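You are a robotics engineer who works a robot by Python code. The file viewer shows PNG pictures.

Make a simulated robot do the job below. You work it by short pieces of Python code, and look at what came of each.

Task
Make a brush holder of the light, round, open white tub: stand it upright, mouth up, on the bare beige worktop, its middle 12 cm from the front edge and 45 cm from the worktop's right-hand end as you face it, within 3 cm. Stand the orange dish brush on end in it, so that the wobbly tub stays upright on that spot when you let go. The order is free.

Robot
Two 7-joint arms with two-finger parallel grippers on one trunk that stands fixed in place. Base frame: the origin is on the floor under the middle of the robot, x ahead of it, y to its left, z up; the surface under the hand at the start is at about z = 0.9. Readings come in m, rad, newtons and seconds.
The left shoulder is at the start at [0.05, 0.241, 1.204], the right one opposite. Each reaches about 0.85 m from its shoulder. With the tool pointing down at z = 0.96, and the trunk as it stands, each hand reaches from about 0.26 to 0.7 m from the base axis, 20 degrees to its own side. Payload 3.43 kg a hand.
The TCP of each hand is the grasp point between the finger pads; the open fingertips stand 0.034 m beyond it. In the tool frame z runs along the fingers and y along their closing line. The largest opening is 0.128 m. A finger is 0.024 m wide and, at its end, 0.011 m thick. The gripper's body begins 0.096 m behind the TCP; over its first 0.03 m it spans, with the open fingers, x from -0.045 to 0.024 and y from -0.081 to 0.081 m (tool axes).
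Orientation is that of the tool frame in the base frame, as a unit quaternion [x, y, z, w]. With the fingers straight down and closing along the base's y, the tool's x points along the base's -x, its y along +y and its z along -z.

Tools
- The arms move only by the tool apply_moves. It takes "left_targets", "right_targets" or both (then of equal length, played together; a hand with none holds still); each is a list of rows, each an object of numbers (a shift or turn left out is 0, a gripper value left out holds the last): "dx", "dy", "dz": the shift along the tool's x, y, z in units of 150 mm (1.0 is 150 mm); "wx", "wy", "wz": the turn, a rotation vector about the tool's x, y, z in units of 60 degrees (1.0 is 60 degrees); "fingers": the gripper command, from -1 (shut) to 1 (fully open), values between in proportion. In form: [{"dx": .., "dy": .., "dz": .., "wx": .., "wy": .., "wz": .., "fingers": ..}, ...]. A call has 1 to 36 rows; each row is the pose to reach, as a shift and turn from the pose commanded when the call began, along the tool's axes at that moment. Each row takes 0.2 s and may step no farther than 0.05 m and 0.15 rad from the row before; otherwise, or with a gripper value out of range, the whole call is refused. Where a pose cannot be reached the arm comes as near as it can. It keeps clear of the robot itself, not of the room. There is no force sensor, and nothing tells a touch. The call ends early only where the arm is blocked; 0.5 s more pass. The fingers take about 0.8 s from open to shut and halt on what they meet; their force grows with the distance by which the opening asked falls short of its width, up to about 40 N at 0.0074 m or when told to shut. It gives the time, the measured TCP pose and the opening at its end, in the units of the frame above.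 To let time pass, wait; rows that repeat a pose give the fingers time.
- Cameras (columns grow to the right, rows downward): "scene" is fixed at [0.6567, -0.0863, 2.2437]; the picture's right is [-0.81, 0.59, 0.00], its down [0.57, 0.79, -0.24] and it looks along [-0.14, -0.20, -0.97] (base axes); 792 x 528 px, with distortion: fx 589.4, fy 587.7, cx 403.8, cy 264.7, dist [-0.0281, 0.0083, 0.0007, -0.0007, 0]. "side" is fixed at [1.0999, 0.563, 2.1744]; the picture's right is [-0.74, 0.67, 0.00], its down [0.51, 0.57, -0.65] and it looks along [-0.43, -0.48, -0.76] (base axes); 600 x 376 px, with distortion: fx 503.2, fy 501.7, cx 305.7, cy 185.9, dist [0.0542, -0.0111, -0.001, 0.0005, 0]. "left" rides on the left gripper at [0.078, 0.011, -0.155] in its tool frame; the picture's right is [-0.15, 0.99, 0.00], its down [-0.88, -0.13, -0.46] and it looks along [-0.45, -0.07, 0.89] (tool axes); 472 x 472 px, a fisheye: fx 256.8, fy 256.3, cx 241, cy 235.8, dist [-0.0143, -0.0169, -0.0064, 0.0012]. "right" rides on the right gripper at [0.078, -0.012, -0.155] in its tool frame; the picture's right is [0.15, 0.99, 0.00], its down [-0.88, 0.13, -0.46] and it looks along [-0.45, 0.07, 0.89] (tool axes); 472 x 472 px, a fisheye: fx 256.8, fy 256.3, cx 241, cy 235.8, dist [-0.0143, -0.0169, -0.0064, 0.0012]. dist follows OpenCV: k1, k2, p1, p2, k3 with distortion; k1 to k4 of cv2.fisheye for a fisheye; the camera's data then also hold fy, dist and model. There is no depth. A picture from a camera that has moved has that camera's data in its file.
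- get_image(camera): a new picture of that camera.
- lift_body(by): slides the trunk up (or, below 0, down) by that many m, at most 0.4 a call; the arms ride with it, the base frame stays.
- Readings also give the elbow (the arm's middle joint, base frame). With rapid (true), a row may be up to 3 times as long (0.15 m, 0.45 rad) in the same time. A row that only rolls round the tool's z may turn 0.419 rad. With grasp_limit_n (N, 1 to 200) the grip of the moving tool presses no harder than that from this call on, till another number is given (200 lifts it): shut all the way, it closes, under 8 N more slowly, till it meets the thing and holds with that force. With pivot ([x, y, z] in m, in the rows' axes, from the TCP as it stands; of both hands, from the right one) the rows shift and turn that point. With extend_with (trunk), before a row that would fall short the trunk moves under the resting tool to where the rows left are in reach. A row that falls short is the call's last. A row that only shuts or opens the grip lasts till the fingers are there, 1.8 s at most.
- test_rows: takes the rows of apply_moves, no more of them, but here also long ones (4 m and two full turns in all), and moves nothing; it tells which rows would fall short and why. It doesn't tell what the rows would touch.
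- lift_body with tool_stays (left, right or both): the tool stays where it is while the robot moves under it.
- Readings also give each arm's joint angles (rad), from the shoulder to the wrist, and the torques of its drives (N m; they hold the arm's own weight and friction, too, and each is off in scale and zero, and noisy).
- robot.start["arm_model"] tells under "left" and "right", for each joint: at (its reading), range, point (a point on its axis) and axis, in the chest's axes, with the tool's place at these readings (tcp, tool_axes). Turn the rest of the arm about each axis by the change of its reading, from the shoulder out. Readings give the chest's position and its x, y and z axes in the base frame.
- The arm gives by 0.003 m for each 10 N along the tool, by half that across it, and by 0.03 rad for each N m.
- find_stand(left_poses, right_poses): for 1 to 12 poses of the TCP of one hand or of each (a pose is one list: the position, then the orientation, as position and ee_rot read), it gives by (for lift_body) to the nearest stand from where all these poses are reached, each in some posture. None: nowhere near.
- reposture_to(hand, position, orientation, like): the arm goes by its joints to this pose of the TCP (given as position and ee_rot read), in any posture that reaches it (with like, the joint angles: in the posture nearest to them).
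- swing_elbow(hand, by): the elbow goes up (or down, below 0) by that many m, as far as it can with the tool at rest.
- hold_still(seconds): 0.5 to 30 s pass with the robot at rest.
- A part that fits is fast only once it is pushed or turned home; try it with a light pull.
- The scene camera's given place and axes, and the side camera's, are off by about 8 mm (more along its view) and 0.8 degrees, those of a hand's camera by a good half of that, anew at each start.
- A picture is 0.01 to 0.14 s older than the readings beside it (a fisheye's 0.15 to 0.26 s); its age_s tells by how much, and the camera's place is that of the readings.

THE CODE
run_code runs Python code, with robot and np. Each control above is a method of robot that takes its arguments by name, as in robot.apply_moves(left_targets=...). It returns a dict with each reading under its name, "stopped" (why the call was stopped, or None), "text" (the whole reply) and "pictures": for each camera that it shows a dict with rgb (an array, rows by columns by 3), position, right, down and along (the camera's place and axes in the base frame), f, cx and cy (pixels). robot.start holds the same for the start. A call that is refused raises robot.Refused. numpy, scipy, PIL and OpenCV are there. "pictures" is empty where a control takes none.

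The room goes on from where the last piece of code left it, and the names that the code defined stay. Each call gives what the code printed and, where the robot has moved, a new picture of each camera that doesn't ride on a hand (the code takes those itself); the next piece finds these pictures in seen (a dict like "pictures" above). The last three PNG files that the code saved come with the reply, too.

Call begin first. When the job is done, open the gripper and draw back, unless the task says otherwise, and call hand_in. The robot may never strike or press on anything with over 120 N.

Request:
begin()

```text
The code runs in /workdir/runs/start0.
time: 0.0
left_position: [0.5257, 0.3622, 1.2228]
left_ee_rot: [0.001, 1.0, 0.0, 0.0]
left_finger_gap: 0.1281
left_joint angles: [2.103, 0.716, -1.651, 1.009, 1.775, -2.011, 0.323]
left_joint torques: [14.09, -4.15, 4.79, -0.04, 0.04, 0.06, -0.04]
left_elbow: [0.2647, 0.4295, 1.3268]
right_position: [0.2418, -0.3683, 1.2228]
right_ee_rot: [0.001, 1.0, 0.0, 0.0]
right_finger_gap: 0.1278
right_joint angles: [0.483, 2.152, 0.154, 2.08, -0.754, 1.836, -2.62]
right_joint torques: [1.76, 6.51, 3.2, -3.95, -0.09, -0.04, 0.03]
right_elbow: [-0.0152, -0.5004, 1.3643]
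trunk travel left (down, up): [-0.375, 0.026]
chest position: [0.0002, -0.0006, 1.2039]
chest axes: [[1.0, 0.0, 0.0], [0.0, 1.0, 0.0], [0.0, 0.0, 1.0]]
at 0 s; pictures: scene, side
```

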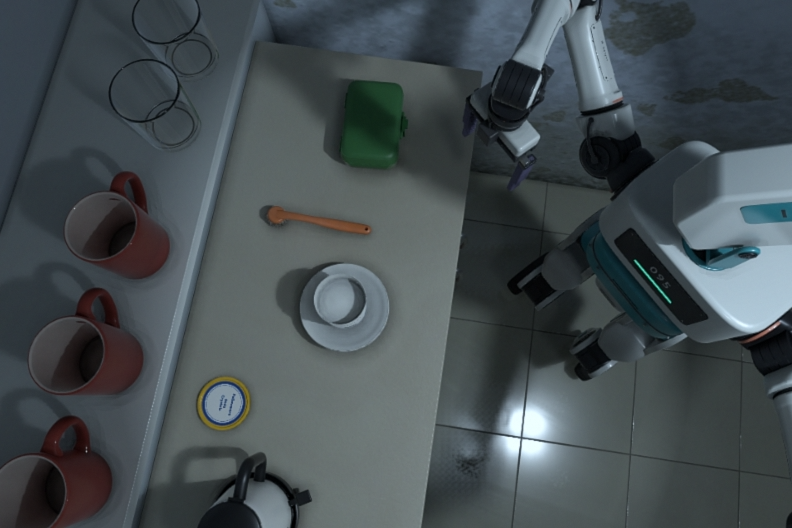

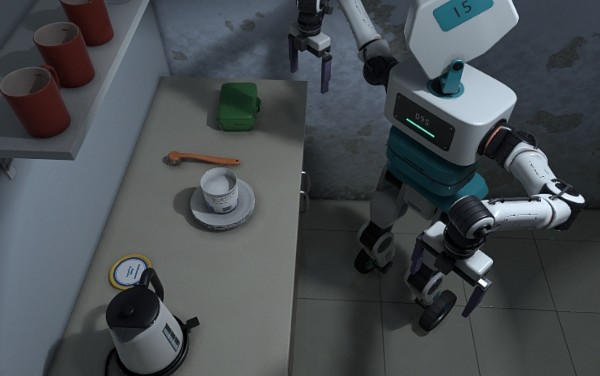

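```python
import cv2, json
from PIL import Image
s=robot.start
for k,v in s.items():
    if k not in('pictures',): print(k, v)
for k,p in s['pictures'].items():
    print(k,{a:b for a,b in p.items() if a!='rgb'})
def save(name,rgb,box=None,sc=1,gain=1.0):
    im=rgb
    if box: im=im[box[1]:box[3],box[0]:box[2]]
    im=cv2.resize(im,None,fx=sc,fy=sc,interpolation=cv2.INTER_CUBIC)
    if gain!=1: im=np.clip(im.astype(float)*gain,0,255).astype(np.uint8)
    Image.fromarray(im).save(name)
save('a.png',s['pictures']['scene']['rgb'],(230,170,430,370),5,1.5)
save('b.png',s['pictures']['side']['rgb'],(140,120,290,250),6,1.4)
```

```text
stopped None
text time: 0.0
left_position: [0.5257, 0.3622, 1.2228]
left_ee_rot: [0.001, 1.0, 0.0, 0.0]
left_finger_gap: 0.1281
left_joint angles: [2.103, 0.716, -1.651, 1.009, 1.775, -2.011, 0.323]
left_joint torques: [14.09, -4.15, 4.79, -0.04, 0.04, 0.06, -0.04]
left_elbow: [0.2647, 0.4295, 1.3268]
right_position: [0.2418, -0.3683, 1.2228]
right_ee_rot: [0.001, 1.0, 0.0, 0.0]
right_finger_gap: 0.1278
right_joint angles: [0.483, 2.152, 0.154, 2.08, -0.754, 1.836, -2.62]
right_joint torques: [1.76, 6.51, 3.2, -3.95, -0.09, -0.04, 0.03]
right_elbow: [-0.0152, -0.5004, 1.3643]
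trunk travel left (down, up): [-0.375, 0.026]
chest position: [0.0002, -0.0006, 1.2039]
chest axes: [[1.0, 0.0, 0.0], [0.0, 1.0, 0.0], [0.0, 0.0, 1.0]]
time 0.0
left_position [0.5257, 0.3622, 1.2228]
left_ee_rot [0.001, 1.0, 0.0, 0.0]
left_finger_gap 0.1281
left_joint angles [2.103, 0.716, -1.651, 1.009, 1.775, -2.011, 0.323]
left_joint torques [14.09, -4.15, 4.79, -0.04, 0.04, 0.06, -0.04]
left_elbow [0.2647, 0.4295, 1.3268]
right_position [0.2418, -0.3683, 1.2228]
right_ee_rot [0.001, 1.0, 0.0, 0.0]
right_finger_gap 0.1278
right_joint angles [0.483, 2.152, 0.154, 2.08, -0.754, 1.836, -2.62]
right_joint torques [1.76, 6.51, 3.2, -3.95, -0.09, -0.04, 0.03]
right_elbow [-0.0152, -0.5004, 1.3643]
trunk travel left (down, up) [-0.375, 0.026]
chest position [0.0002, -0.0006, 1.2039]
chest axes [[1.0, 0.0, 0.0], [0.0, 1.0, 0.0], [0.0, 0.0, 1.0]]
arm_model {'left': {'at': [2.10242, 0.71558, -1.65143, 1.00828, 1.77517, -2.0101, 0.32219], 'range': [[-1.15192, 2.96706], [-0.40143, 2.56563], [-2.56563, 2.56563], [0.03491, 2.51327], [-2.86234, 2.86234], [-2.00713, 2.00713], [-3.00197, 3.00197]], 'point': [[0.05, 0.1768, 0.0], [0.05, 0.2412, 0.0], [0.1105, 0.3022, 0.0356], [0.2638, 0.4295, 0.1238], [0.3507, 0.4211, 0.1684], [0.5258, 0.3627, 0.2552], [0.5259, 0.3627, 0.2002]], 'axis': [[0.0, -1.0, 0.0], [-0.5069, 0.0, 0.862], [-0.6506, -0.6561, -0.3825], [0.4596, 0.0608, -0.886], [-0.8584, 0.2865, -0.4256], [-0.3165, -0.9486, -0.0002], [-0.0004, -0.0001, 1.0]], 'slides': [False, False, False, False, False, False, False], 'tcp': [0.5259, 0.3627, 0.0192], 'tool_axes': [[-1.0, -0.0002, -0.0004], [-0.0002, 1.0, 0.0001], [0.0004, 0.0001, -1.0]]}, 'right': {'at': [0.48415, 2.15199, 0.15429, 2.08043, -0.75381, 1.83644, -2.61974], 'range': [[-1.15192, 2.96706], [-0.40143, 2.56563], [-2.56563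, 2.56563], [0.03491, 2.51327], [-2.86234, 2.86234], [-2.00713, 2.00713], [-3.00197, 3.00197]], 'point': [[0.05, -0.1767, 0.0], [0.05, -0.2411, 0.0], [0.0262, -0.3189, 0.0452], [-0.0129, -0.4986, 0.1621], [0.0708, -0.4661, 0.2015], [0.2413, -0.3679, 0.2553], [0.2414, -0.3679, 0.2003]], 'axis': [[0.0, -1.0, 0.0], [-0.8851, 0.0, -0.4655], [-0.2555, -0.8358, 0.4859], [-0.5205, 0.5424, 0.6594], [0.8359, 0.4814, 0.2638], [-0.4988, 0.8667, -0.001], [0.0016, -0.0002, -1.0]], 'slides': [False, False, False, False, False, False, False], 'tcp': [0.2417, -0.368, 0.0193], 'tool_axes': [[-1.0, -0.0004, -0.0016], [-0.0004, 1.0, -0.0002], [0.0016, -0.0002, -1.0]]}}
scene {'position': array([ 0.6567, -0.0863,  2.2437]), 'right': array([-0.8092,  0.5876,  0.    ]), 'down': array([ 0.5702,  0.7853, -0.2411]), 'along': array([-0.1417, -0.1951, -0.9705]), 'f': 589.4, 'cx': 403.8, 'cy': 264.7, 'fy': 587.7, 'dist': array([-0.0281,  0.0083,  0.0007, -0.0007,  0.    ]), 'model': 'radial', 'age_s': 0.025}
right {'position': array([ 0.1631, -0.3791,  1.3789]), 'right': array([-0.1463,  0.9893,  0.002 ]), 'down': array([0.88  , 0.1292, 0.4571]), 'along': array([ 0.4519,  0.0687, -0.8894]), 'f': 256.8, 'cx': 241.0, 'cy': 235.8, 'fy': 256.3, 'dist': array([-0.0143, -0.0169, -0.0064,  0.0012]), 'model': 'fisheye', 'age_s': 0.16}
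left {'position': array([0.4482, 0.3737, 1.3792]), 'right': array([1.465e-01, 9.893e-01, 5.000e-04]), 'down': array([ 0.8806, -0.1307,  0.4555]), 'along': array([ 0.4506, -0.0662, -0.8902]), 'f': 256.8, 'cx': 241.0, 'cy': 235.8, 'fy': 256.3, 'dist': array([-0.0143, -0.0169, -0.0064,  0.0012]), 'model': 'fisheye', 'age_s': 0.227}
side {'position': array([1.0999, 0.563 , 2.1744]), 'right': array([-0.7433,  0.669 ,  0.    ]), 'down': array([ 0.5093,  0.5658, -0.6484]), 'along': array([-0.4338, -0.4819, -0.7613]), 'f': 503.2, 'cx': 305.7, 'cy': 185.9, 'fy': 501.7, 'dist': array([ 0.0542, -0.0111, -0.001 ,  0.0005,  0.    ]), 'model': 'radial', 'age_s': 0.029}
at 0 s; pictures: a.png, b.png
```

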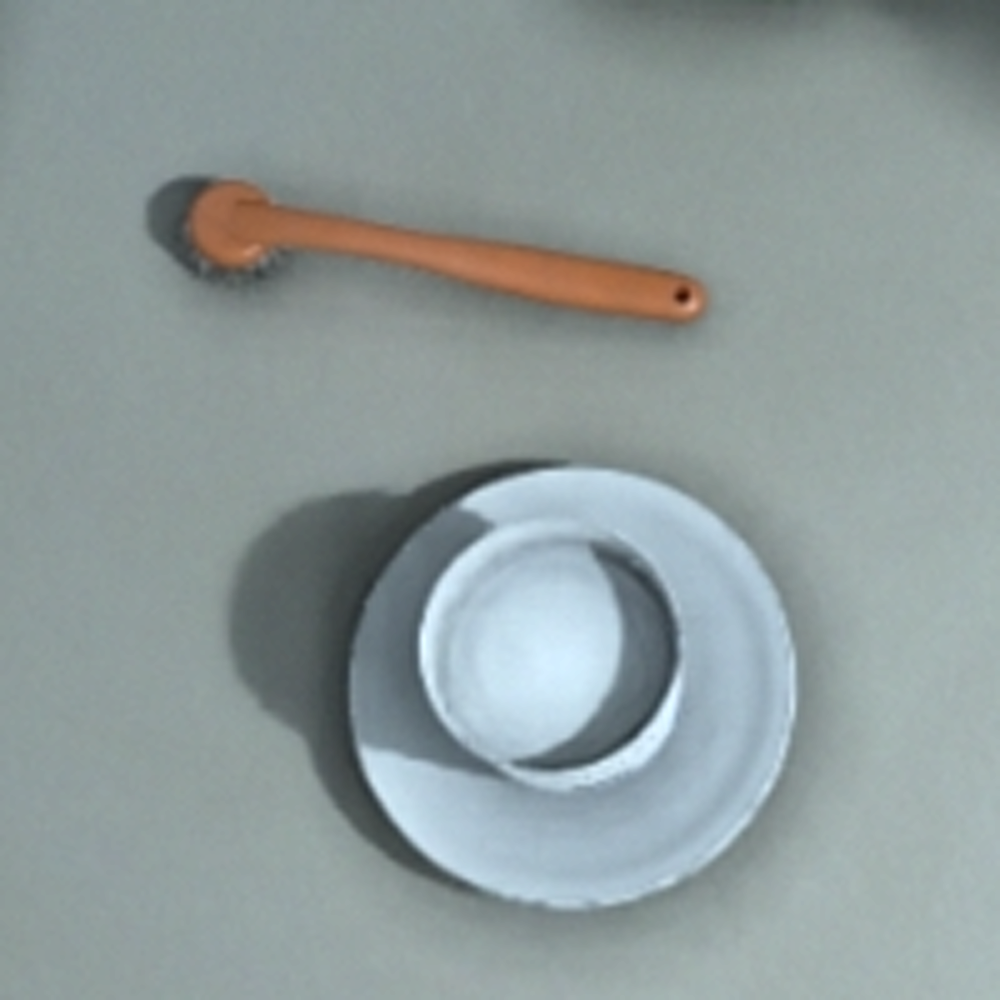

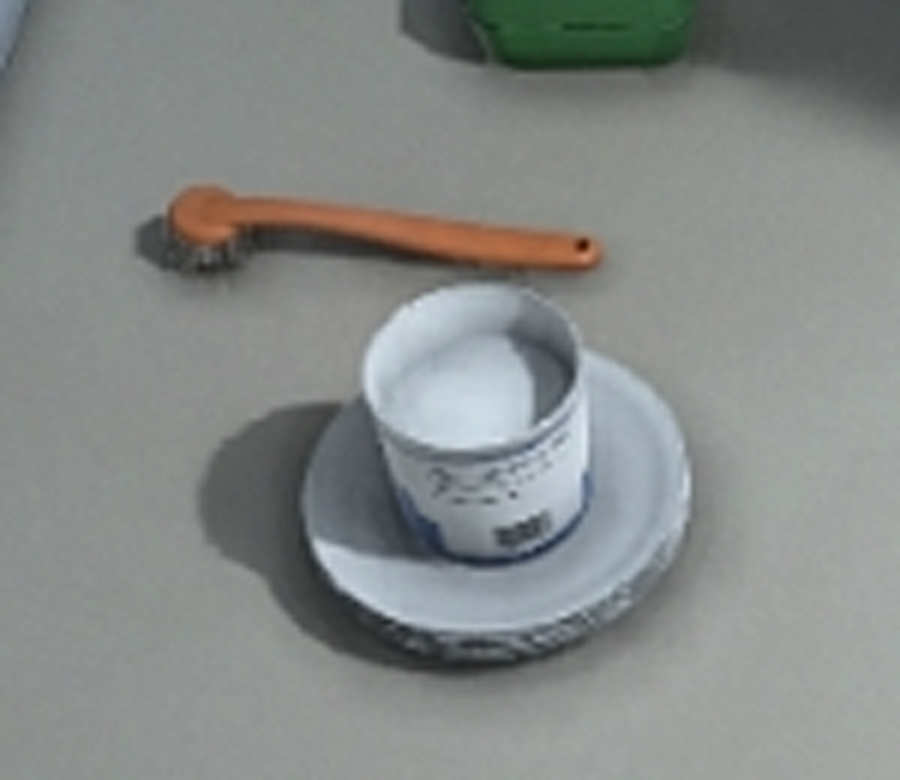

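```python
from scipy.spatial.transform import Rotation as R
def ray(p,u,v):
    K=np.array([[p['f'],0,p['cx']],[0,p['fy'],p['cy']],[0,0,1.]])
    pt=np.array([[[u,v]]],float)
    if p['model']=='fisheye': n=cv2.fisheye.undistortPoints(pt,K,np.array(p['dist'],float))[0,0]
    else: n=cv2.undistortPoints(pt,K,np.array(p['dist'],float))[0,0]
    d=n[0]*np.array(p['right'])+n[1]*np.array(p['down'])+np.array(p['along'])
    return np.array(p['position'],float),d/np.linalg.norm(d)
def onz(p,u,v,z):
    o,d=ray(p,u,v); return o+d*(z-o[2])/d[2]
def proj(p,X):
    X=np.atleast_2d(np.array(X,float))-np.array(p['position'])
    M=np.array([p['right'],p['down'],p['along']])
    c=X@M.T
    K=np.array([[p['f'],0,p['cx']],[0,p['fy'],p['cy']],[0,0,1.]])
    if p['model']=='fisheye':
        r=np.hypot(c[:,0],c[:,1]); th=np.arctan2(r,c[:,2]); k=p['dist']
        td=th*(1+k[0]*th**2+k[1]*th**4+k[2]*th**6+k[3]*th**8)
        r=np.maximum(r,1e-9)
        return np.c_[p['f']*td*c[:,0]/r+p['cx'],p['fy']*td*c[:,1]/r+p['cy']]
    return cv2.projectPoints(c,np.zeros(3),np.zeros(3),K,np.array(p['dist'],float))[0][:,0]
def tri(obs):
    A=np.zeros((3,3));b=np.zeros(3);rs=[]
    for p,u,v in obs:
        o,d=ray(p,u,v);M=np.eye(3)-np.outer(d,d);A+=M;b+=M@o;rs.append((o,M))
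    X=np.linalg.solve(A,b)
    return X,[float(np.linalg.norm(M@(X-o))) for o,M in rs]
np.set_printoptions(precision=4,suppress=True)
P0=s['pictures'];sc=P0['scene'];sd=P0['side']
print('corner front',tri([(sc,482,71),(sd,307.5,81)]))
print('corner back',tri([(sc,257,41),(sd,160,76)]))
print('hole',tri([(sc,230+682/5,170+296/5),(sd,140+582/6,120+244/6)]))
print('head',tri([(sc,230+232/5,170+224/5),(sd,140+205/6,120+214/6)]))
print('tub top',tri([(sc,230+550/5,170+647/5),(sd,140+474/6,120+366/6)]))
print('plate',tri([(sc,230+572/5,170+688/5),(sd,140+497/6,120+490/6)]))
print('tin',tri([(sc,223.5,403),(sd,130,271)]))
for uv in [(482,71),(465,215),(450,320),(436,425),(422,527),(257,41)]: print(uv,onz(sc,*uv,0.9))
for uv in [(307.5,81),(301,190),(289,375),(160,76)]: print(uv,onz(sd,*uv,0.9))
save('a.png',P0['left']['rgb'],None,2,1.3)
save('b.png',P0['right']['rgb'],None,2,1.3)
```

```text
corner front (array([-0.006 , -0.6553,  0.8978]), [0.00041350729998333713, 0.00041350729998317873])
corner back (array([ 0.4182, -1.0723,  0.9   ]), [0.0031947980227365934, 0.0031947980227364356])
hole (array([ 0.4833, -0.474 ,  0.9185]), [0.0004636179723310894, 0.0004636179723311664])
head (array([ 0.6354, -0.6223,  0.934 ]), [0.0005545435128351726, 0.0005545435128351335])
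tub top (array([ 0.6312, -0.3466,  1.035 ]), [0.0005338926786000146, 0.0005338926786001909])
plate (array([ 0.6319, -0.3468,  0.936 ]), [0.0003160553427829309, 0.00031605534278306624])
tin (array([ 0.9691, -0.3325,  0.9137]), [0.0002638352764106631, 0.00026383527641048394])
(482, 71) [-0.0046 -0.6546  0.9   ]
(465, 215) [ 0.2691 -0.3699  0.9   ]
(450, 320) [ 0.4517 -0.1879  0.9   ]
(436, 425) [ 0.6175 -0.0193  0.9   ]
(422, 527) [0.7672 0.132  0.9   ]
(257, 41) [ 0.4157 -1.0701  0.9   ]
(307.5, 81) [-0.0045 -0.6531  0.9   ]
(301, 190) [ 0.3972 -0.2408  0.9   ]
(289, 375) [0.8226 0.1923 0.9   ]
(160, 76) [ 0.4204 -1.075   0.9   ]
at 0 s; pictures: a.png, b.png
```

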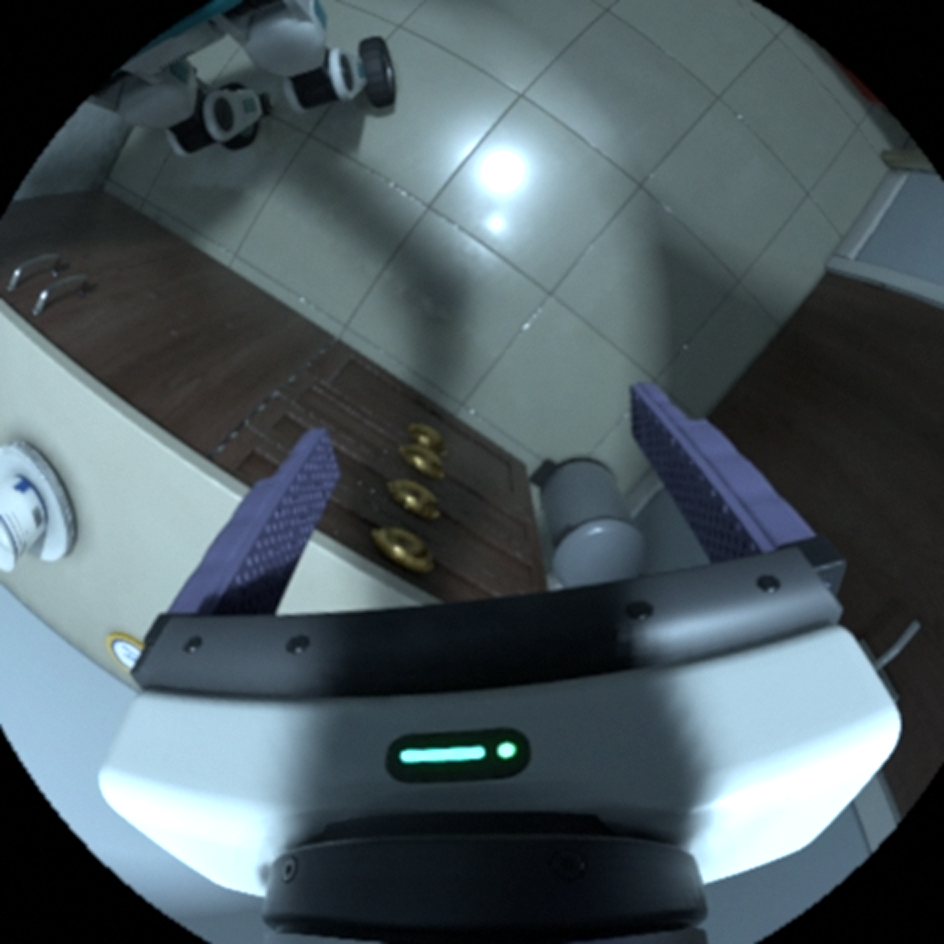

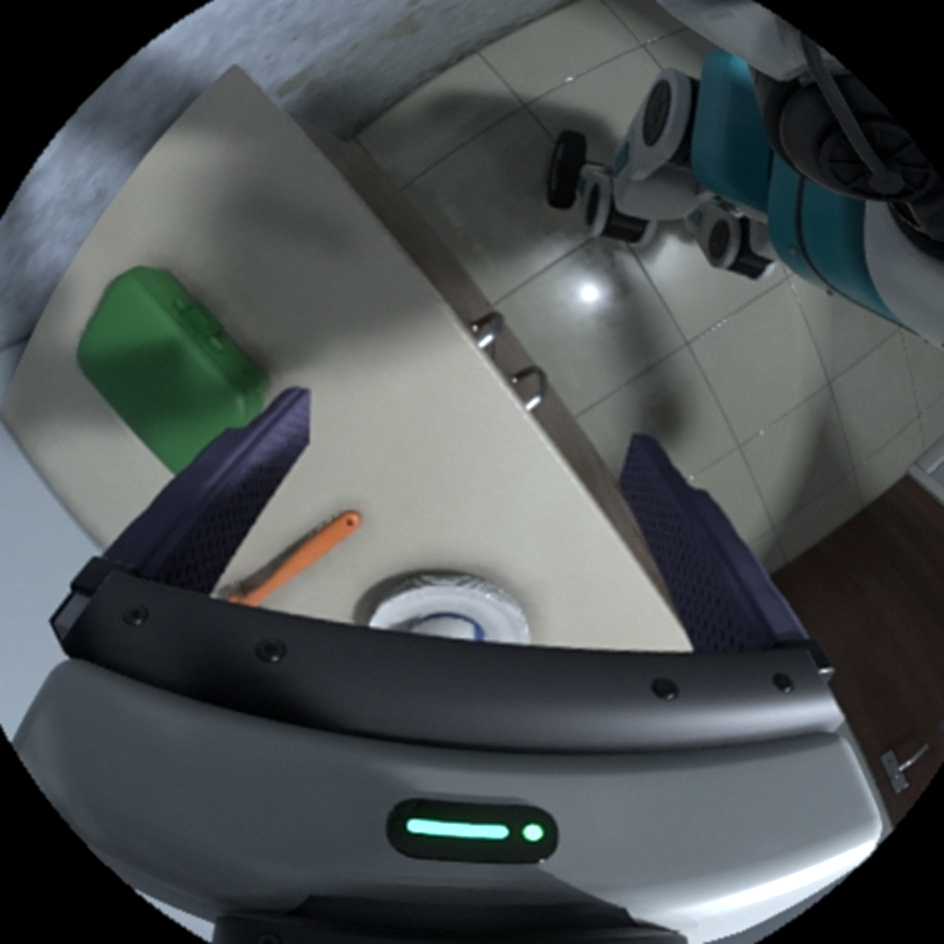

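```python
C0=np.array([-0.005,-0.654,0.9]); eu=np.array([0.7722,0.786,0]);eu/=np.linalg.norm(eu); ev=np.array([eu[1],-eu[0],0])
def uv(X): X=np.array(X)-C0; return np.array([X@eu,X@ev,X[2]+0.9])
def W(u,v,z): return C0+u*eu+v*ev+np.array([0,0,z-0.9])
print(eu,ev,W(.45,.12,.9))
# mugs
for a,b in [((101,227),(58,35)),((67,356),(27,82))]:
    X,e=tri([(sc,*a),(sd,*b)]);print(X,uv(X),e)
# shelf front edge: intersect planes
for z in [1.3,1.35,1.4,1.45,1.5]:
    print(z,uv(onz(sc,256,10,z)),uv(onz(sc,135,520,z)),uv(onz(sd,75,153,z)),uv(onz(sd,147,5,z)))
print('tub',uv([0.6312,-0.3466,1.035]),'hole',uv([0.4833,-0.474,0.9185]),'head',uv([0.6354,-0.6223,0.934]))
for a in [(341,163),(397,169),(403,85),(348,81)]: print(uv(onz(sc,*a,0.95)))
last=dict(s)
def pose(h): return np.array(last[h+'_position']),R.from_quat(last[h+'_ee_rot'])
def upd(r):
    for k,v in r.items():
        if k!='pictures': last[k]=v
    return r
def rows_to(h,way,step=0.03,astep=0.10,fingers=None,start=None,ease=True):
    p0,R0=start if start else pose(h)
    rows=[];pc,Rc=p0,R0
    for p,Rt in way:
        p=np.array(p,float)
        rv=(Rc.inv()*Rt).as_rotvec()
        n=max(1,int(np.ceil(max(np.linalg.norm(p-pc)/step,np.linalg.norm(rv)/astep))))
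        for i in range(1,n+1):
            t=i/n
            pp=pc+(p-pc)*t; RR=Rc*R.from_rotvec(rv*t)
            d=R0.inv().apply(pp-p0)/0.15; w=(R0.inv()*RR).as_rotvec()/np.radians(60)
            row=dict(dx=d[0],dy=d[1],dz=d[2],wx=w[0],wy=w[1],wz=w[2])
            row={k:float(v) for k,v in row.items()}
            if fingers is not None: row['fingers']=fingers
            rows.append(row)
        pc,Rc=p,Rt
    return rows
def show(h):
    p,Rr=pose(h); M=Rr.as_matrix()
    print(h,'p',p,'uv',uv(p),'x',M[:,0].round(3),'z',M[:,2].round(3),'gap',last[h+'_finger_gap'],'\n   q',last[h+'_joint angles'],'elbow',last[h+'_elbow'],'stop',last.get('stopped'),'t',last['time'])
def go(h,way,**kw):
    extra={k:kw.pop(k) for k in ('grasp_limit_n','extend_with') if k in kw}
    rows=rows_to(h,way,**kw)
    assert len(rows)<=36,len(rows)
    r=upd(robot.apply_moves(**{h+'_targets':rows},**extra)); show(h)
    if r['stopped']: print(r['text'])
    return r
def test(h,way,**kw):
    r=robot.test_rows(**{h+'_targets':rows_to(h,way,**kw)}); print(r['text']); return r
def ori(z,x):
    z=np.array(z,float);z/=np.linalg.norm(z);x=np.array(x,float);x-=z*(x@z);x/=np.linalg.norm(x)
    return R.from_matrix(np.c_[x,np.cross(z,x),z])
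def pic(c):
    r=robot.get_image(camera=c); upd(r); return r['pictures'][c]
Rd=ori([0,0,-1],[-1,0,0])
test('right',[([0.58,-0.35,1.16],Rd)])
```

```text
[0.7008 0.7133 0.    ] [ 0.7133 -0.7008  0.    ] [ 0.396  -0.4171  0.9   ]
[ 0.8439 -0.4982  1.544 ] [0.7061 0.4964 1.544 ] [0.013078615149812175, 0.013078615149812003]
[ 0.9576 -0.3801  1.5454] [0.87   0.4947 1.5454] [0.01512332128152866, 0.015123321281528325]
1.3 [0.1923 0.4536 1.3   ] [1.0878 0.4491 1.3   ] [0.8194 0.5233 1.3   ] [0.1506 0.5149 1.3   ]
1.35 [0.2281 0.4335 1.35  ] [1.0762 0.4292 1.35  ] [0.8665 0.4897 1.35  ] [0.2359 0.4817 1.35  ]
1.4 [0.264  0.4134 1.4   ] [1.0646 0.4093 1.4   ] [0.9135 0.4561 1.4   ] [0.3212 0.4486 1.4   ]
1.45 [0.2998 0.3933 1.45  ] [1.053  0.3895 1.45  ] [0.9606 0.4224 1.45  ] [0.4065 0.4154 1.45  ]
1.5 [0.3357 0.3732 1.5   ] [1.0414 0.3696 1.5   ] [1.0076 0.3888 1.5   ] [0.4918 0.3823 1.5   ]
tub [0.6651 0.2384 1.035 ] hole [0.4706 0.2222 0.9185] head [0.4714 0.4346 0.934 ]
[0.3268 0.3054 0.95  ]
[0.3224 0.1721 0.95  ]
[0.1   0.191 0.95 ]
[0.109  0.3265 0.95  ]
every row is in reach
at 0 s; pictures: scene, side
```

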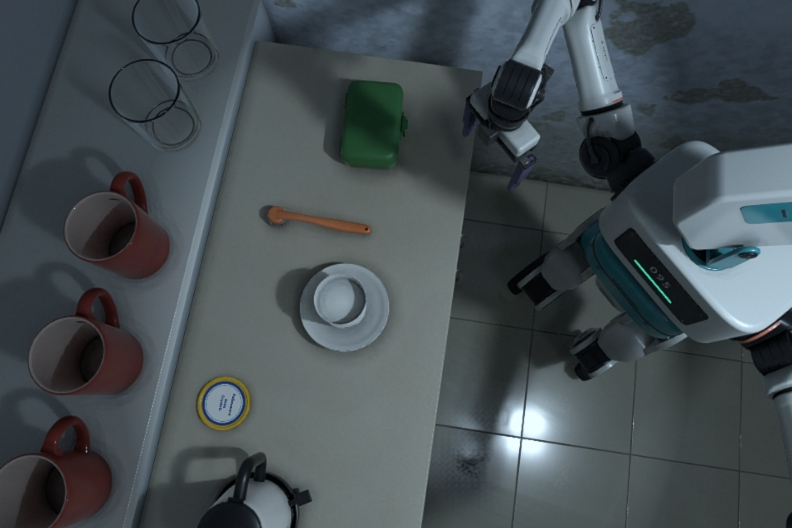

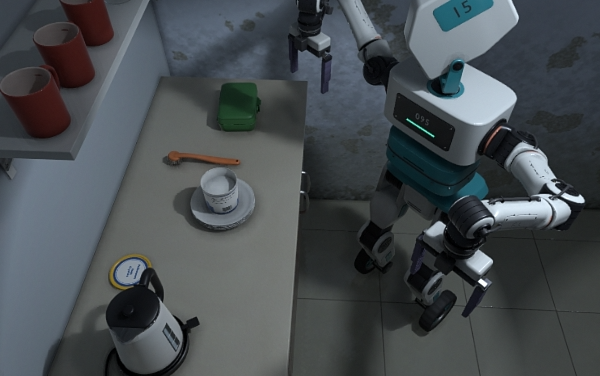

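```python
go('right',[([0.50,-0.35,1.17],Rd)])
A1=pic('right')
go('right',[([0.63,-0.35,1.14],Rd)])
A2=pic('right')
save('a.png',A1['rgb'],None,2,1.1);save('b.png',A2['rgb'],None,2,1.1)
```

```text
right p [ 0.4999 -0.3488  1.17  ] uv [0.5716 0.1463 1.17  ] x [-1.     0.     0.002] z [-0.002  0.    -1.   ] gap 0.1278 
   q [-0.707, 2.403, 0.808, 1.323, -0.969, 1.634, -2.78] elbow [0.2174, -0.4368, 1.378] stop None t 2.3
right p [ 0.5876 -0.3493  1.1501] uv [0.6327 0.2092 1.1501] x [-1.    -0.004 -0.004] z [ 0.004 -0.002 -1.   ] gap 0.1278 
   q [-1.166, 2.562, 1.367, 0.812, -1.344, 1.817, -2.918] elbow [0.3012, -0.395, 1.3068] stop None t 3.8
at 4 s; pictures: scene, side, a.png, b.png
```

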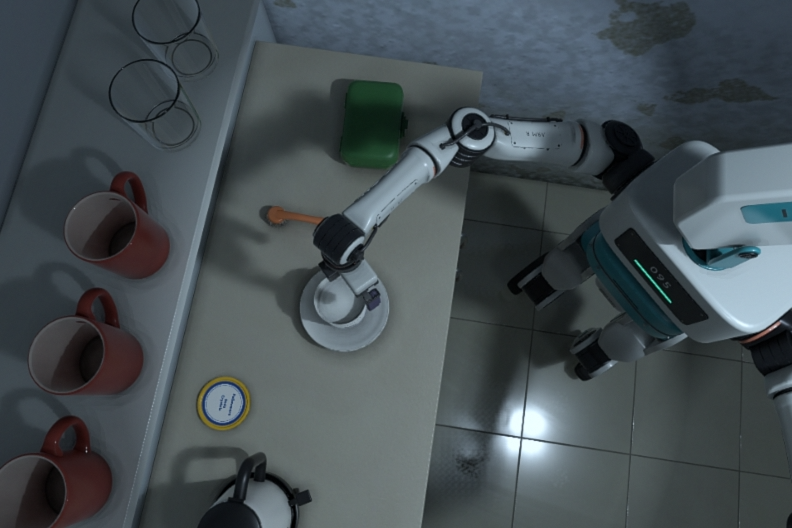

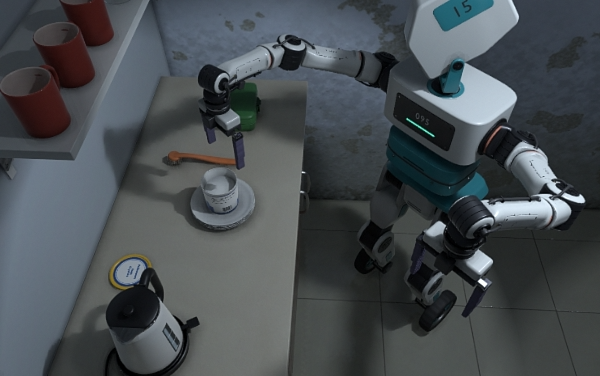

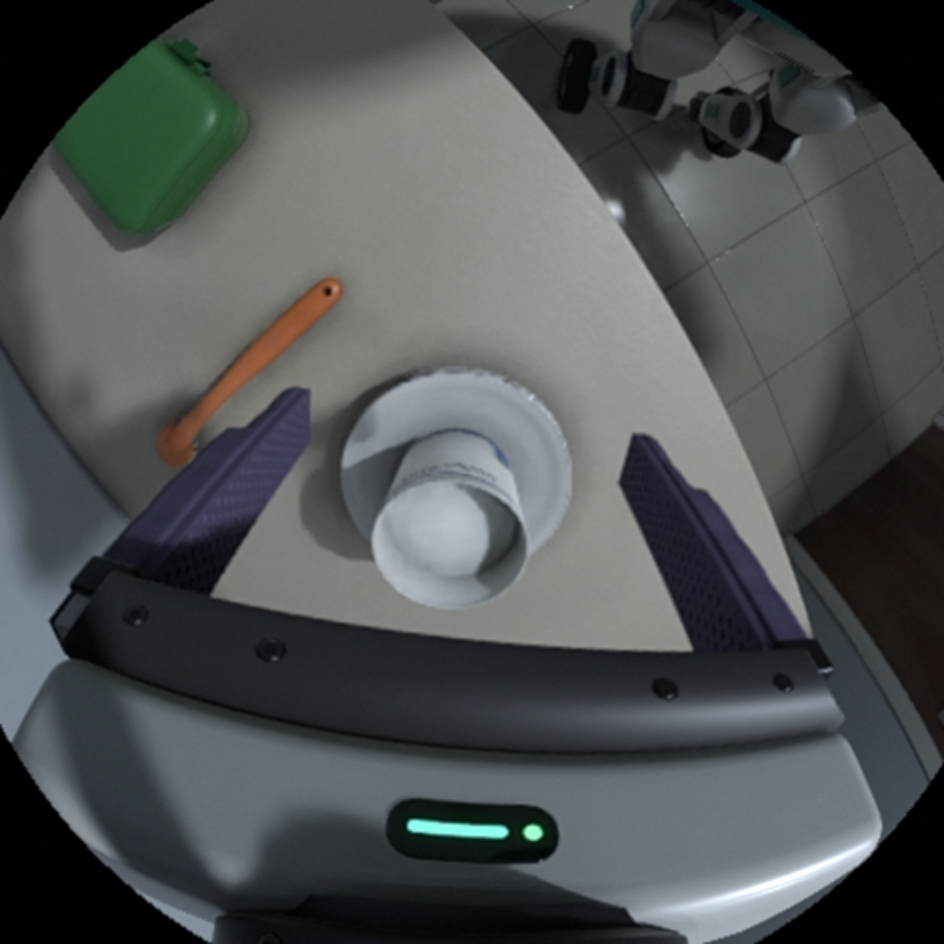

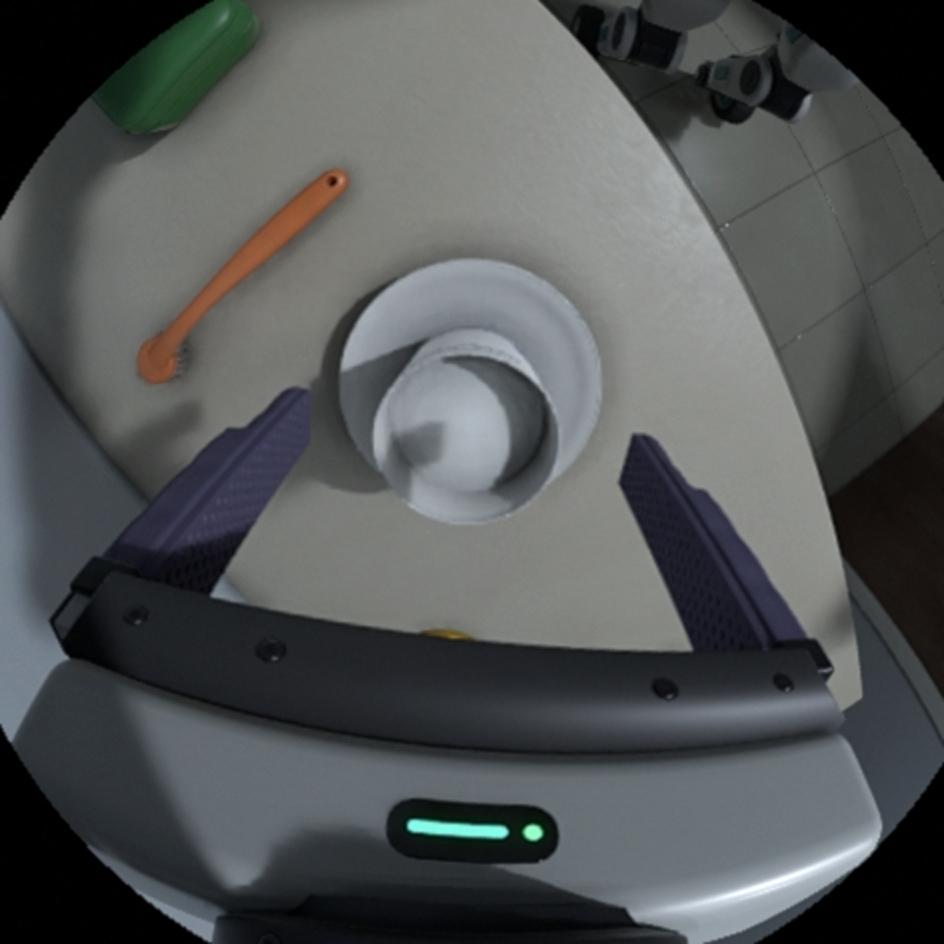

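```python
print(last['text'])
def savec(name,rgb,box,sc_,lo=None,hi=None):
    im=rgb[box[1]:box[3],box[0]:box[2]].astype(np.float32)
    im=cv2.resize(im,None,fx=sc_,fy=sc_,interpolation=cv2.INTER_CUBIC)
    lo=np.percentile(im,0.5) if lo is None else lo; hi=np.percentile(im,99.8) if hi is None else hi
    Image.fromarray(np.clip((im-lo)/(hi-lo)*255,0,255).astype(np.uint8)).save(name)
savec('a.png',A1['rgb'],(160,175,300,315),7)
savec('b.png',A2['rgb'],(165,125,305,265),7)
savec('c.png',P0['left']['rgb'],(0,210,80,300),10)
```

```text
taken
at 4 s; pictures: a.png, b.png, c.png
```

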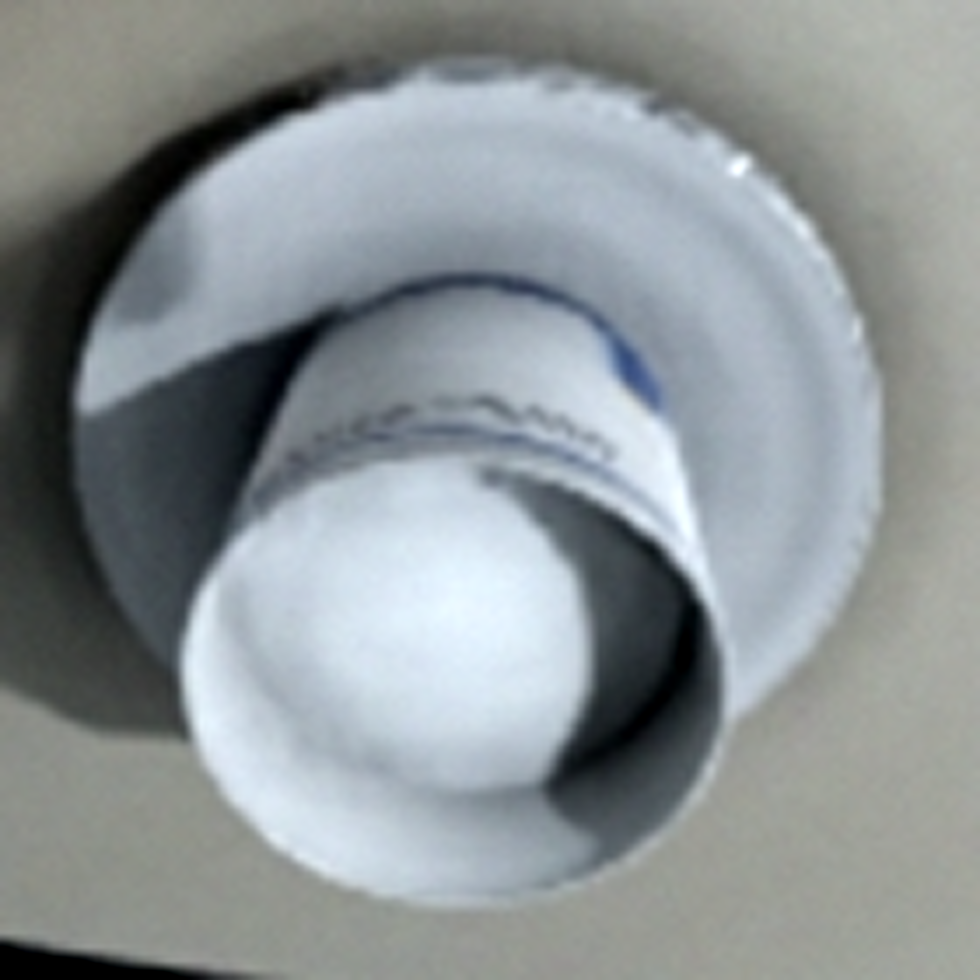

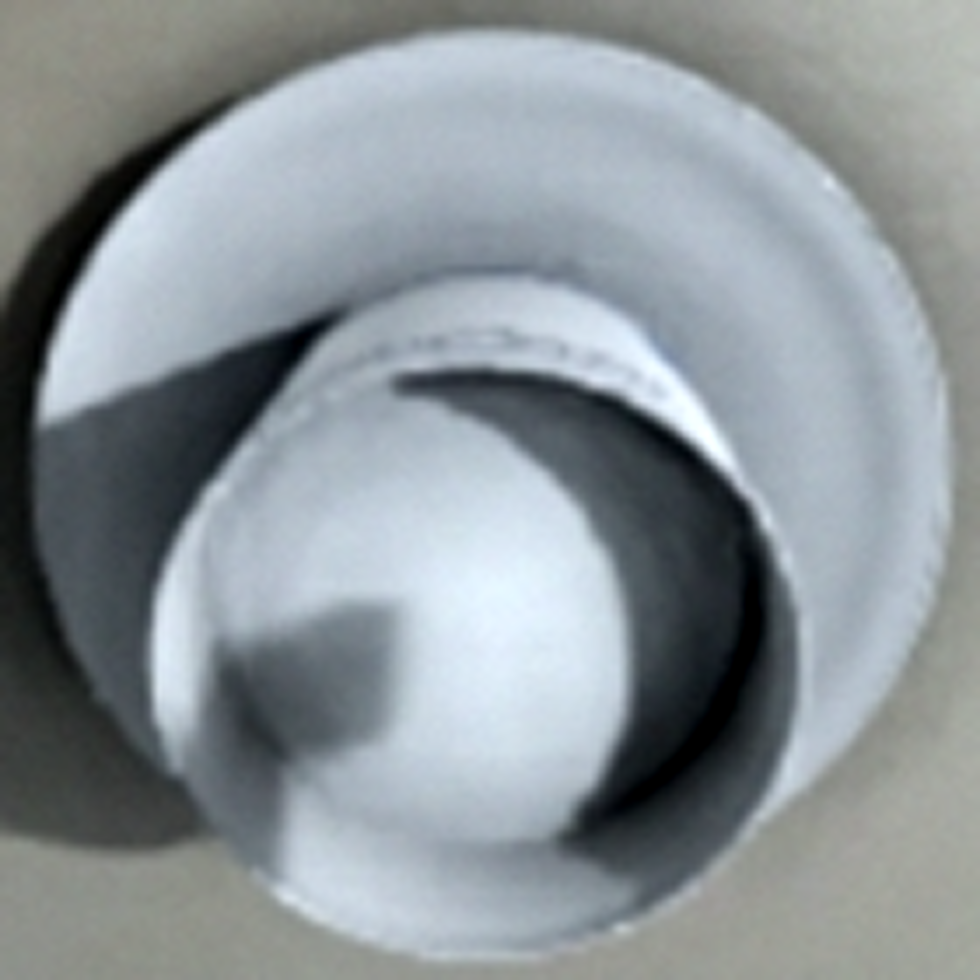

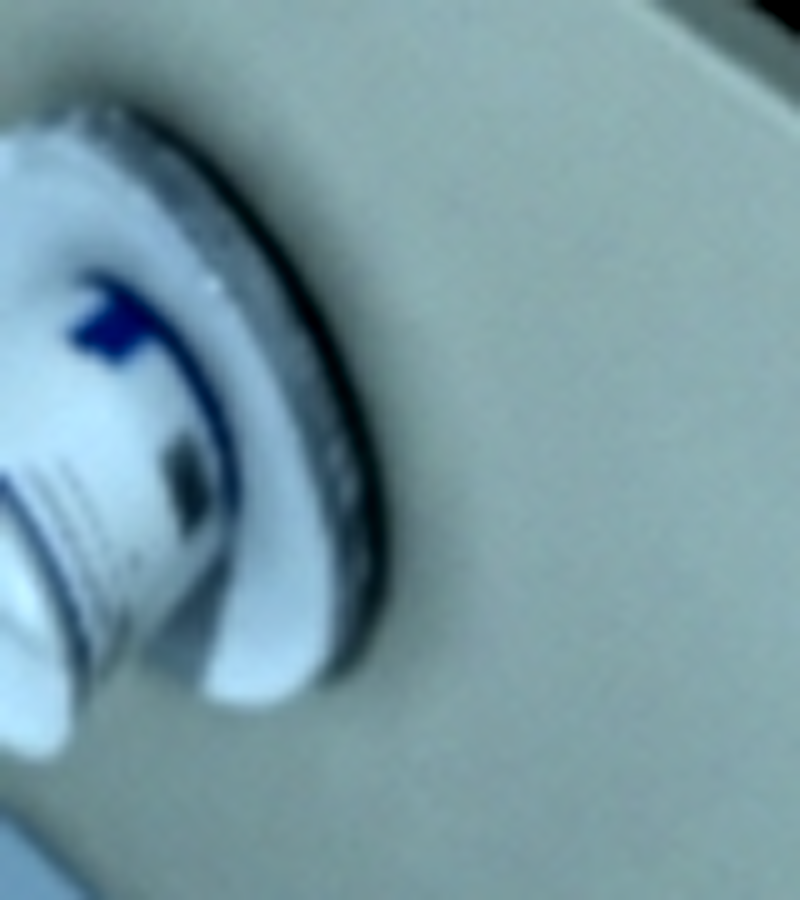

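```python
from scipy.optimize import least_squares
def px(pts,box,k): return [(box[0]+(x+0.5)/k-0.5,box[1]+(y+0.5)/k-0.5) for x,y in pts]
def fitc(obs,x0,fix={}):
    names=['x','y','z','r']; free=[i for i in range(4) if names[i] not in fix]
    def full(a):
        x=np.array(x0,float); x[free]=a
        for k,v in fix.items(): x[names.index(k)]=v
        return x
    def f(a):
        x=full(a); out=[]
        for p,pts in obs:
            for u,v in pts:
                X=onz(p,u,v,x[2]); out.append(np.hypot(X[0]-x[0],X[1]-x[1])-x[3])
        return np.array(out)
    r=least_squares(f,np.array(x0,float)[free]); return full(r.x),np.sqrt(np.mean(r.fun**2))
b1=(160,175);b2=(165,125)
rim1=px([(183,670),(205,585),(290,492),(450,452),(600,495),(690,580),(729,690),(690,795),(600,870),(470,908),(330,880),(225,785)],b1,7)
rim2=px([(150,650),(185,520),(300,405),(470,365),(620,395),(750,490),(806,650),(770,805),(660,912),(490,965),(320,922),(195,800)],b2,7)
rimS=px([(418,645),(445,565),(545,520),(635,550),(683,650),(650,735),(560,775),(460,735)],(230,170),5)
rimD=px([(363,375),(395,312),(480,282),(555,305),(584,360),(555,425),(470,453),(390,428)],(140,120),6)
print('rim hand',fitc([(A1,rim1),(A2,rim2)],[.63,-.35,1.03,.054]))
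print('rim fixed',fitc([(sc,rimS),(sd,rimD)],[.63,-.35,1.03,.054]))
print('rim all',fitc([(A1,rim1),(A2,rim2),(sc,rimS),(sd,rimD)],[.63,-.35,1.03,.054]))
fl1=px([(228,600),(270,700),(360,770),(460,795),(560,780),(650,720),(695,630)],b1,7)
fl2=px([(207,560),(225,690),(330,805),(470,845),(580,830),(690,750),(755,620)],b2,7)
flD=px([(385,385),(420,345),(480,330),(540,335),(570,355)],(140,120),6)
print('floor',fitc([(A1,fl1),(A2,fl2)],[.63,-.35,1.0,.05]))
print('floor',fitc([(A1,fl1),(A2,fl2),(sd,flD)],[.63,-.35,1.0,.05]))
ft1=px([(345,305),(400,283),(470,272),(550,285),(610,320),(655,380)],b1,7)
ftD=px([(410,525),(445,555),(495,566),(550,550),(585,515)],(140,120),6)
print('foot',fitc([(A1,ft1),(sd,ftD)],[.63,-.35,.93,.045]))
pl1=px([(73,420),(110,280),(250,130),(470,75),(700,140),(840,300),(880,440),(830,610),(740,715),(110,590)],b1,7)
pl2=px([(32,470),(80,270),(230,105),(490,27),(750,110),(900,280),(950,480),(900,680),(790,800),(90,690)],b2,7)
print('plate',fitc([(A1,pl1),(A2,pl2)],[.63,-.35,.93,.09]))
for nm,ob in [('hole',[(A1,328/2,290/2),(A2,333/2,181/2),(P0['right'],351/2,521/2)]),('head',[(A1,176/2,443/2),(A2,157/2,359/2)])]:
    print(nm,tri([(p,u-.25,v-.25) for p,u,v in ob]))
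```

```text
rim hand (array([ 0.6254, -0.3521,  1.0463,  0.0527]), np.float64(0.0007549330574826221))
rim fixed (array([ 0.6309, -0.3482,  1.0354,  0.0554]), np.float64(0.0015321369155190626))
rim all (array([ 0.6316, -0.3505,  1.0347,  0.0552]), np.float64(0.0019103823112443382))
floor (array([ 0.6222, -0.3527,  1.0199,  0.0476]), np.float64(0.00082072738902478))
floor (array([ 0.6294, -0.3521,  1.0058,  0.05  ]), np.float64(0.0015001276667395375))
foot (array([ 0.631 , -0.3511,  0.9297,  0.0475]), np.float64(0.0010945931936733372))
plate (array([ 0.6256, -0.3531,  0.9553,  0.0964]), np.float64(0.0007181726740931421))
hole (array([ 0.4826, -0.4785,  0.9121]), [0.0021596134161772722, 0.0016315291267794926, 0.0010826137622715465])
head (array([ 0.6264, -0.6151,  0.9485]), [0.0006426561645716269, 0.0006426561645715448])
at 4 s; pictures: none, as the robot has not moved
```

```python
AM=s['arm_model']
def fk(h,q,chest=None,pts=False):
    m=AM[h]; chest=np.array(last['chest position']) if chest is None else np.array(chest)
    Rr=np.eye(3);t=np.zeros(3);P=[];Ax=[]
    for i in range(7):
        a=np.array(m['axis'][i]);a/=np.linalg.norm(a);p=np.array(m['point'][i])
        P.append(Rr@p+t+chest);Ax.append(Rr@a)
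        Ri=cv2.Rodrigues(a*(q[i]-m['at'][i]))[0]
        t=t+Rr@(p-Ri@p);Rr=Rr@Ri
    p=Rr@np.array(m['tcp'])+t+chest; M=Rr@np.array(m['tool_axes']).T
    if pts: return p,M,np.array(P),np.array(Ax)
    return p,M
print(fk('right',last['right_joint angles'],pts=True),last['chest position'])
def ik1(h,p,Rt,q0,chest=None,it=60,center=0.0):
    rg=np.array(AM[h]['range']);q=np.clip(np.array(q0,float),rg[:,0],rg[:,1]);Mt=Rt.as_matrix();p=np.array(p)
    for k in range(it):
        pp,M,P,Ax=fk(h,q,chest,True)
        e=np.r_[p-pp,0.3*cv2.Rodrigues(Mt@M.T)[0][:,0]]
        J=np.r_[np.cross(Ax,pp-P).T,0.3*Ax.T]
        Ji=J.T@np.linalg.inv(J@J.T+1e-4*np.eye(6))
        dq=Ji@e
        if center and k<it-8:
            mg=np.minimum(q-rg[:,0],rg[:,1]-q); g=np.sign(rg.mean(1)-q)*np.maximum(0,0.7-mg)
            dq+=(np.eye(7)-Ji@J)@g*center
        elif np.linalg.norm(e)<2e-4: break
        dq*=min(1,0.4/np.abs(dq).max())
        q=np.clip(q+dq,rg[:,0],rg[:,1])
    return q,np.linalg.norm(e),np.minimum(q-rg[:,0],rg[:,1]-q).min()
def iks(h,p,Rt,n=30,chest=None,pr=True):
    rg=np.array(AM[h]['range']);out=[];rs=np.random.RandomState(0)
    for i in range(n):
        q,e,mg=ik1(h,p,Rt,rs.uniform(rg[:,0],rg[:,1]),chest,center=0.5)
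        if e<1e-3 and not any(np.abs(q-o[0]).max()<0.5 for o in out): out.append((q,mg,fk(h,q,chest,True)[2][3]))
    out.sort(key=lambda o:-o[1])
    if pr:
        for q,mg,el in out: print('  ',q.round(2),round(mg,2),'elbow',el.round(2),uv(el).round(2))
    return out
def tool(az,pitch,roll=0):
    # az: heading of the fingers (deg), pitch: deg below horizontal, roll 0: camera on top
    a,b=np.radians([az,pitch]); z=np.array([np.cos(a)*np.cos(b),np.sin(a)*np.cos(b),-np.sin(b)])
    x=np.array([np.cos(a)*np.sin(b),np.sin(a)*np.sin(b),np.cos(b)])
    return ori(z,x)*R.from_rotvec([0,0,np.radians(roll)])
TUB=np.array([0.631,-0.351,0.985])
for az,pt,ro in [(0,0,0),(-20,0,0),(-20,0,180),(-20,20,0),(0,90,0),(0,90,180)]:
    print(az,pt,ro); iks('right',TUB,tool(az,pt,ro),n=15)
```

```text
(array([ 0.5871, -0.3502,  1.1493]), array([[-1.    , -0.0019,  0.0021],
       [-0.0019,  1.    , -0.0033],
       [-0.0021, -0.0033, -1.    ]]), array([[ 0.05  , -0.1776,  1.2047],
       [ 0.05  , -0.242 ,  1.2047],
       [ 0.1216, -0.293 ,  1.2354],
       [ 0.2999, -0.3954,  1.3073],
       [ 0.3939, -0.3937,  1.3353],
       [ 0.5866, -0.3493,  1.3853],
       [ 0.5867, -0.3495,  1.3303]]), array([[ 0.    , -1.    ,  0.    ],
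       [-0.3939,  0.    ,  0.9192],
       [ 0.7691, -0.5477,  0.3295],
       [-0.2838,  0.1692,  0.9438],
       [ 0.9448,  0.2176,  0.245 ],
       [-0.2235,  0.9747, -0.0037],
       [ 0.0021, -0.0033, -1.    ]])) [-0.0, -0.0009, 1.2047]
0 0 0
code7:27: RuntimeWarning: divide by zero encountered in scalar divide
  dq*=min(1,0.4/np.abs(dq).max())
   [ 0.4   0.98 -0.75  1.74 -0.82 -0.57 -1.3 ] 0.77 elbow [ 0.13 -0.49  1.04] [ 0.21 -0.01  1.04]
   [ 1.02  1.11 -1.6   1.74 -0.82 -0.83 -0.93] 0.77 elbow [ 0.18 -0.51  1.12] [0.23 0.03 1.12]
   [ 0.12  0.56 -0.14  1.74 -0.28 -0.29 -2.3 ] 0.7 elbow [ 0.1  -0.4   0.94] [ 0.25 -0.1   0.94]
   [ 0.46  1.01 -0.85  1.74  2.31  0.61  1.91] 0.55 elbow [ 0.14 -0.5   1.05] [ 0.21 -0.01  1.05]
   [ 0.16  0.05  0.3   1.74  0.75 -0.46  2.44] 0.45 elbow [ 0.12 -0.26  0.9 ] [ 0.37 -0.18  0.9 ]
   [ 0.15  0.08  0.27  1.74 -2.41  0.43 -0.64] 0.45 elbow [ 0.12 -0.27  0.9 ] [ 0.36 -0.18  0.9 ]
-20 0 0
   [ 0.99  0.92 -1.52  1.75 -0.55 -1.26 -1.21] 0.74 elbow [ 0.22 -0.48  1.09] [0.28 0.04 1.09]
   [ 0.18  0.3  -0.17  1.75 -0.81 -0.64 -2.08] 0.7 elbow [ 0.12 -0.33  0.92] [ 0.32 -0.14  0.92]
   [ 0.19  0.34 -0.22  1.75  2.32  0.67  1.11] 0.54 elbow [ 0.12 -0.34  0.92] [ 0.31 -0.13  0.92]
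-20 0 180
   [ 0.77  0.9  -1.23  1.75 -0.62 -1.18  1.8 ] 0.76 elbow [ 0.2  -0.47  1.06] [0.27 0.02 1.06]
   [ 0.17  0.21 -0.1   1.75 -0.8  -0.58  0.95] 0.62 elbow [ 0.12 -0.31  0.91] [ 0.34 -0.15  0.91]
   [ 0.19  0.35 -0.22  1.75  2.32  0.68 -2.02] 0.54 elbow [ 0.12 -0.34  0.92] [ 0.31 -0.13  0.92]
-20 20 0
   [ 0.37  0.52 -0.33  1.85 -0.22 -1.11 -2.3 ] 0.66 elbow [ 0.17 -0.39  0.96] [ 0.31 -0.06  0.96]
   [ 1.11  0.98 -1.44  1.85 -0.01 -1.19 -1.52] 0.66 elbow [ 0.22 -0.49  1.12] [0.27 0.04 1.12]
   [ 0.31  0.2  -0.05  1.85  2.86  1.02  0.47] 0.0 elbow [ 0.16 -0.3   0.92] [ 0.37 -0.13  0.92]
0 90 0
   [ 1.69  0.49 -1.86  0.65 -1.33  1.52  0.13] 0.49 elbow [ 0.33 -0.37  1.23] [0.44 0.04 1.23]
   [ 1.58 -0.13  1.53  0.64  1.6   1.61 -0.51] 0.27 elbow [ 0.36 -0.22  1.21] [ 0.56 -0.04  1.21]
   [ 1.6  -0.13  1.59  0.64 -1.6  -1.59  2.63] 0.27 elbow [ 0.36 -0.22  1.21] [ 0.56 -0.04  1.21]
0 90 180
   [ 1.7   0.49 -1.91  0.65  1.86 -1.5   0.13] 0.5 elbow [ 0.33 -0.37  1.24] [0.44 0.04 1.24]
   [ 1.72 -0.11  1.96  0.64 -1.96 -1.47 -0.49] 0.29 elbow [ 0.36 -0.23  1.24] [ 0.56 -0.04  1.24]
   [ 1.67 -0.12  1.8   0.65  1.34  1.52  2.64] 0.28 elbow [ 0.36 -0.22  1.23] [ 0.56 -0.04  1.23]
at 4 s; pictures: none, as the robot has not moved
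```

```python
go('right',[([0.42,-0.25,1.2],Rd)])
def pathchk(h,qa,qb,n=10):
    for t in np.linspace(0,1,n+1):
        q=np.array(qa)*(1-t)+np.array(qb)*t
        p,M,P,_=fk(h,q,None,True)
        print(round(t,1),'tcp',uv(p).round(2),'wrist',uv(P[5]).round(2),'elbow',uv(P[3]).round(2))
Pl=np.array([0.48,-0.27,1.15]);Rl=tool(-25,20,0)
o=iks('right',Pl,Rl,n=25)
for q,_,_ in o[:3]:
    print(q);pathchk('right',last['right_joint angles'],q,6)
```

```text
right p [ 0.4208 -0.2504  1.1995] uv [0.5863 0.0209 1.1995] x [-1.    -0.    -0.006] z [ 0.006 -0.002 -1.   ] gap 0.1278 
   q [-0.752, 2.323, 1.22, 1.688, -1.009, 1.773, -2.313] elbow [0.207, -0.4524, 1.3634] stop None t 5.6
   [-0.69  2.46  0.77  2.47  0.78 -1.6  -0.94] 0.04 elbow [ 0.22 -0.43  1.39] [0.32 0.   1.39]
   [-0.67  2.48  0.75  2.47 -2.35  1.58  2.22] 0.04 elbow [ 0.22 -0.42  1.39] [ 0.32 -0.    1.39]
   [ 0.47 -0.15 -0.24  2.47  2.45  1.76  0.11] 0.04 elbow [ 0.21 -0.19  0.94] [ 0.48 -0.17  0.94]
   [ 2.08  0.87 -1.98  2.47  0.64 -1.82 -1.2 ] 0.04 elbow [ 0.24 -0.47  1.3 ] [0.31 0.04 1.3 ]
   [ 2.27  0.79 -2.18  2.47 -2.42  1.72  2.07] 0.04 elbow [ 0.23 -0.45  1.34] [0.31 0.03 1.34]
[-0.6888  2.4602  0.7715  2.4685  0.7842 -1.6019 -0.9425]
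0.0 tcp [0.59 0.02 1.2 ] wrist [0.58 0.02 1.44] elbow [0.29 0.01 1.36]
0.2 tcp [ 0.68 -0.08  1.19] wrist [ 0.6  -0.01  1.4 ] elbow [0.3  0.01 1.37]
0.3 tcp [ 0.76 -0.15  1.23] wrist [ 0.6  -0.04  1.36] elbow [0.3  0.01 1.37]
0.5 tcp [ 0.81 -0.14  1.26] wrist [ 0.59 -0.06  1.32] elbow [0.31 0.01 1.38]
0.7 tcp [ 0.82 -0.07  1.25] wrist [ 0.58 -0.09  1.29] elbow [0.31 0.01 1.38]
0.8 tcp [0.75 0.02 1.2 ] wrist [ 0.56 -0.11  1.26] elbow [0.32 0.   1.38]
1.0 tcp [0.61 0.08 1.15] wrist [ 0.54 -0.13  1.23] elbow [0.32 0.   1.39]
[-0.6672  2.4778  0.7485  2.4685 -2.3493  1.5841  2.2167]
0.0 tcp [0.59 0.02 1.2 ] wrist [0.58 0.02 1.44] elbow [0.29 0.01 1.36]
0.2 tcp [0.58 0.05 1.17] wrist [ 0.6  -0.01  1.4 ] elbow [0.3  0.01 1.37]
0.3 tcp [0.57 0.08 1.16] wrist [ 0.6  -0.04  1.36] elbow [0.3  0.01 1.37]
0.5 tcp [0.58 0.09 1.15] wrist [ 0.6  -0.06  1.32] elbow [0.31 0.01 1.38]
0.7 tcp [0.58 0.1  1.15] wrist [ 0.58 -0.09  1.29] elbow [0.31 0.   1.38]
0.8 tcp [0.6  0.1  1.15] wrist [ 0.56 -0.11  1.26] elbow [ 0.32 -0.    1.39]
1.0 tcp [0.61 0.08 1.15] wrist [ 0.54 -0.13  1.23] elbow [ 0.32 -0.    1.39]
[ 0.4674 -0.149  -0.2389  2.4686  2.4518  1.7646  0.1063]
0.0 tcp [0.59 0.02 1.2 ] wrist [0.58 0.02 1.44] elbow [0.29 0.01 1.36]
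0.2 tcp [ 0.49 -0.06  1.22] wrist [0.45 0.09 1.4 ] elbow [0.18 0.   1.3 ]
0.3 tcp [ 0.42 -0.12  1.3 ] wrist [0.36 0.11 1.3 ] elbow [ 0.12 -0.02  1.19]
0.5 tcp [ 0.3  -0.08  1.36] wrist [0.35 0.09 1.2 ] elbow [ 0.13 -0.06  1.07]
0.7 tcp [0.22 0.05 1.28] wrist [0.42 0.04 1.15] elbow [ 0.22 -0.09  0.97]
0.8 tcp [0.35 0.14 1.14] wrist [ 0.5  -0.04  1.16] elbow [ 0.34 -0.12  0.92]
1.0 tcp [0.61 0.08 1.15] wrist [ 0.54 -0.13  1.23] elbow [ 0.48 -0.17  0.94]
at 6 s; pictures: scene, side
```

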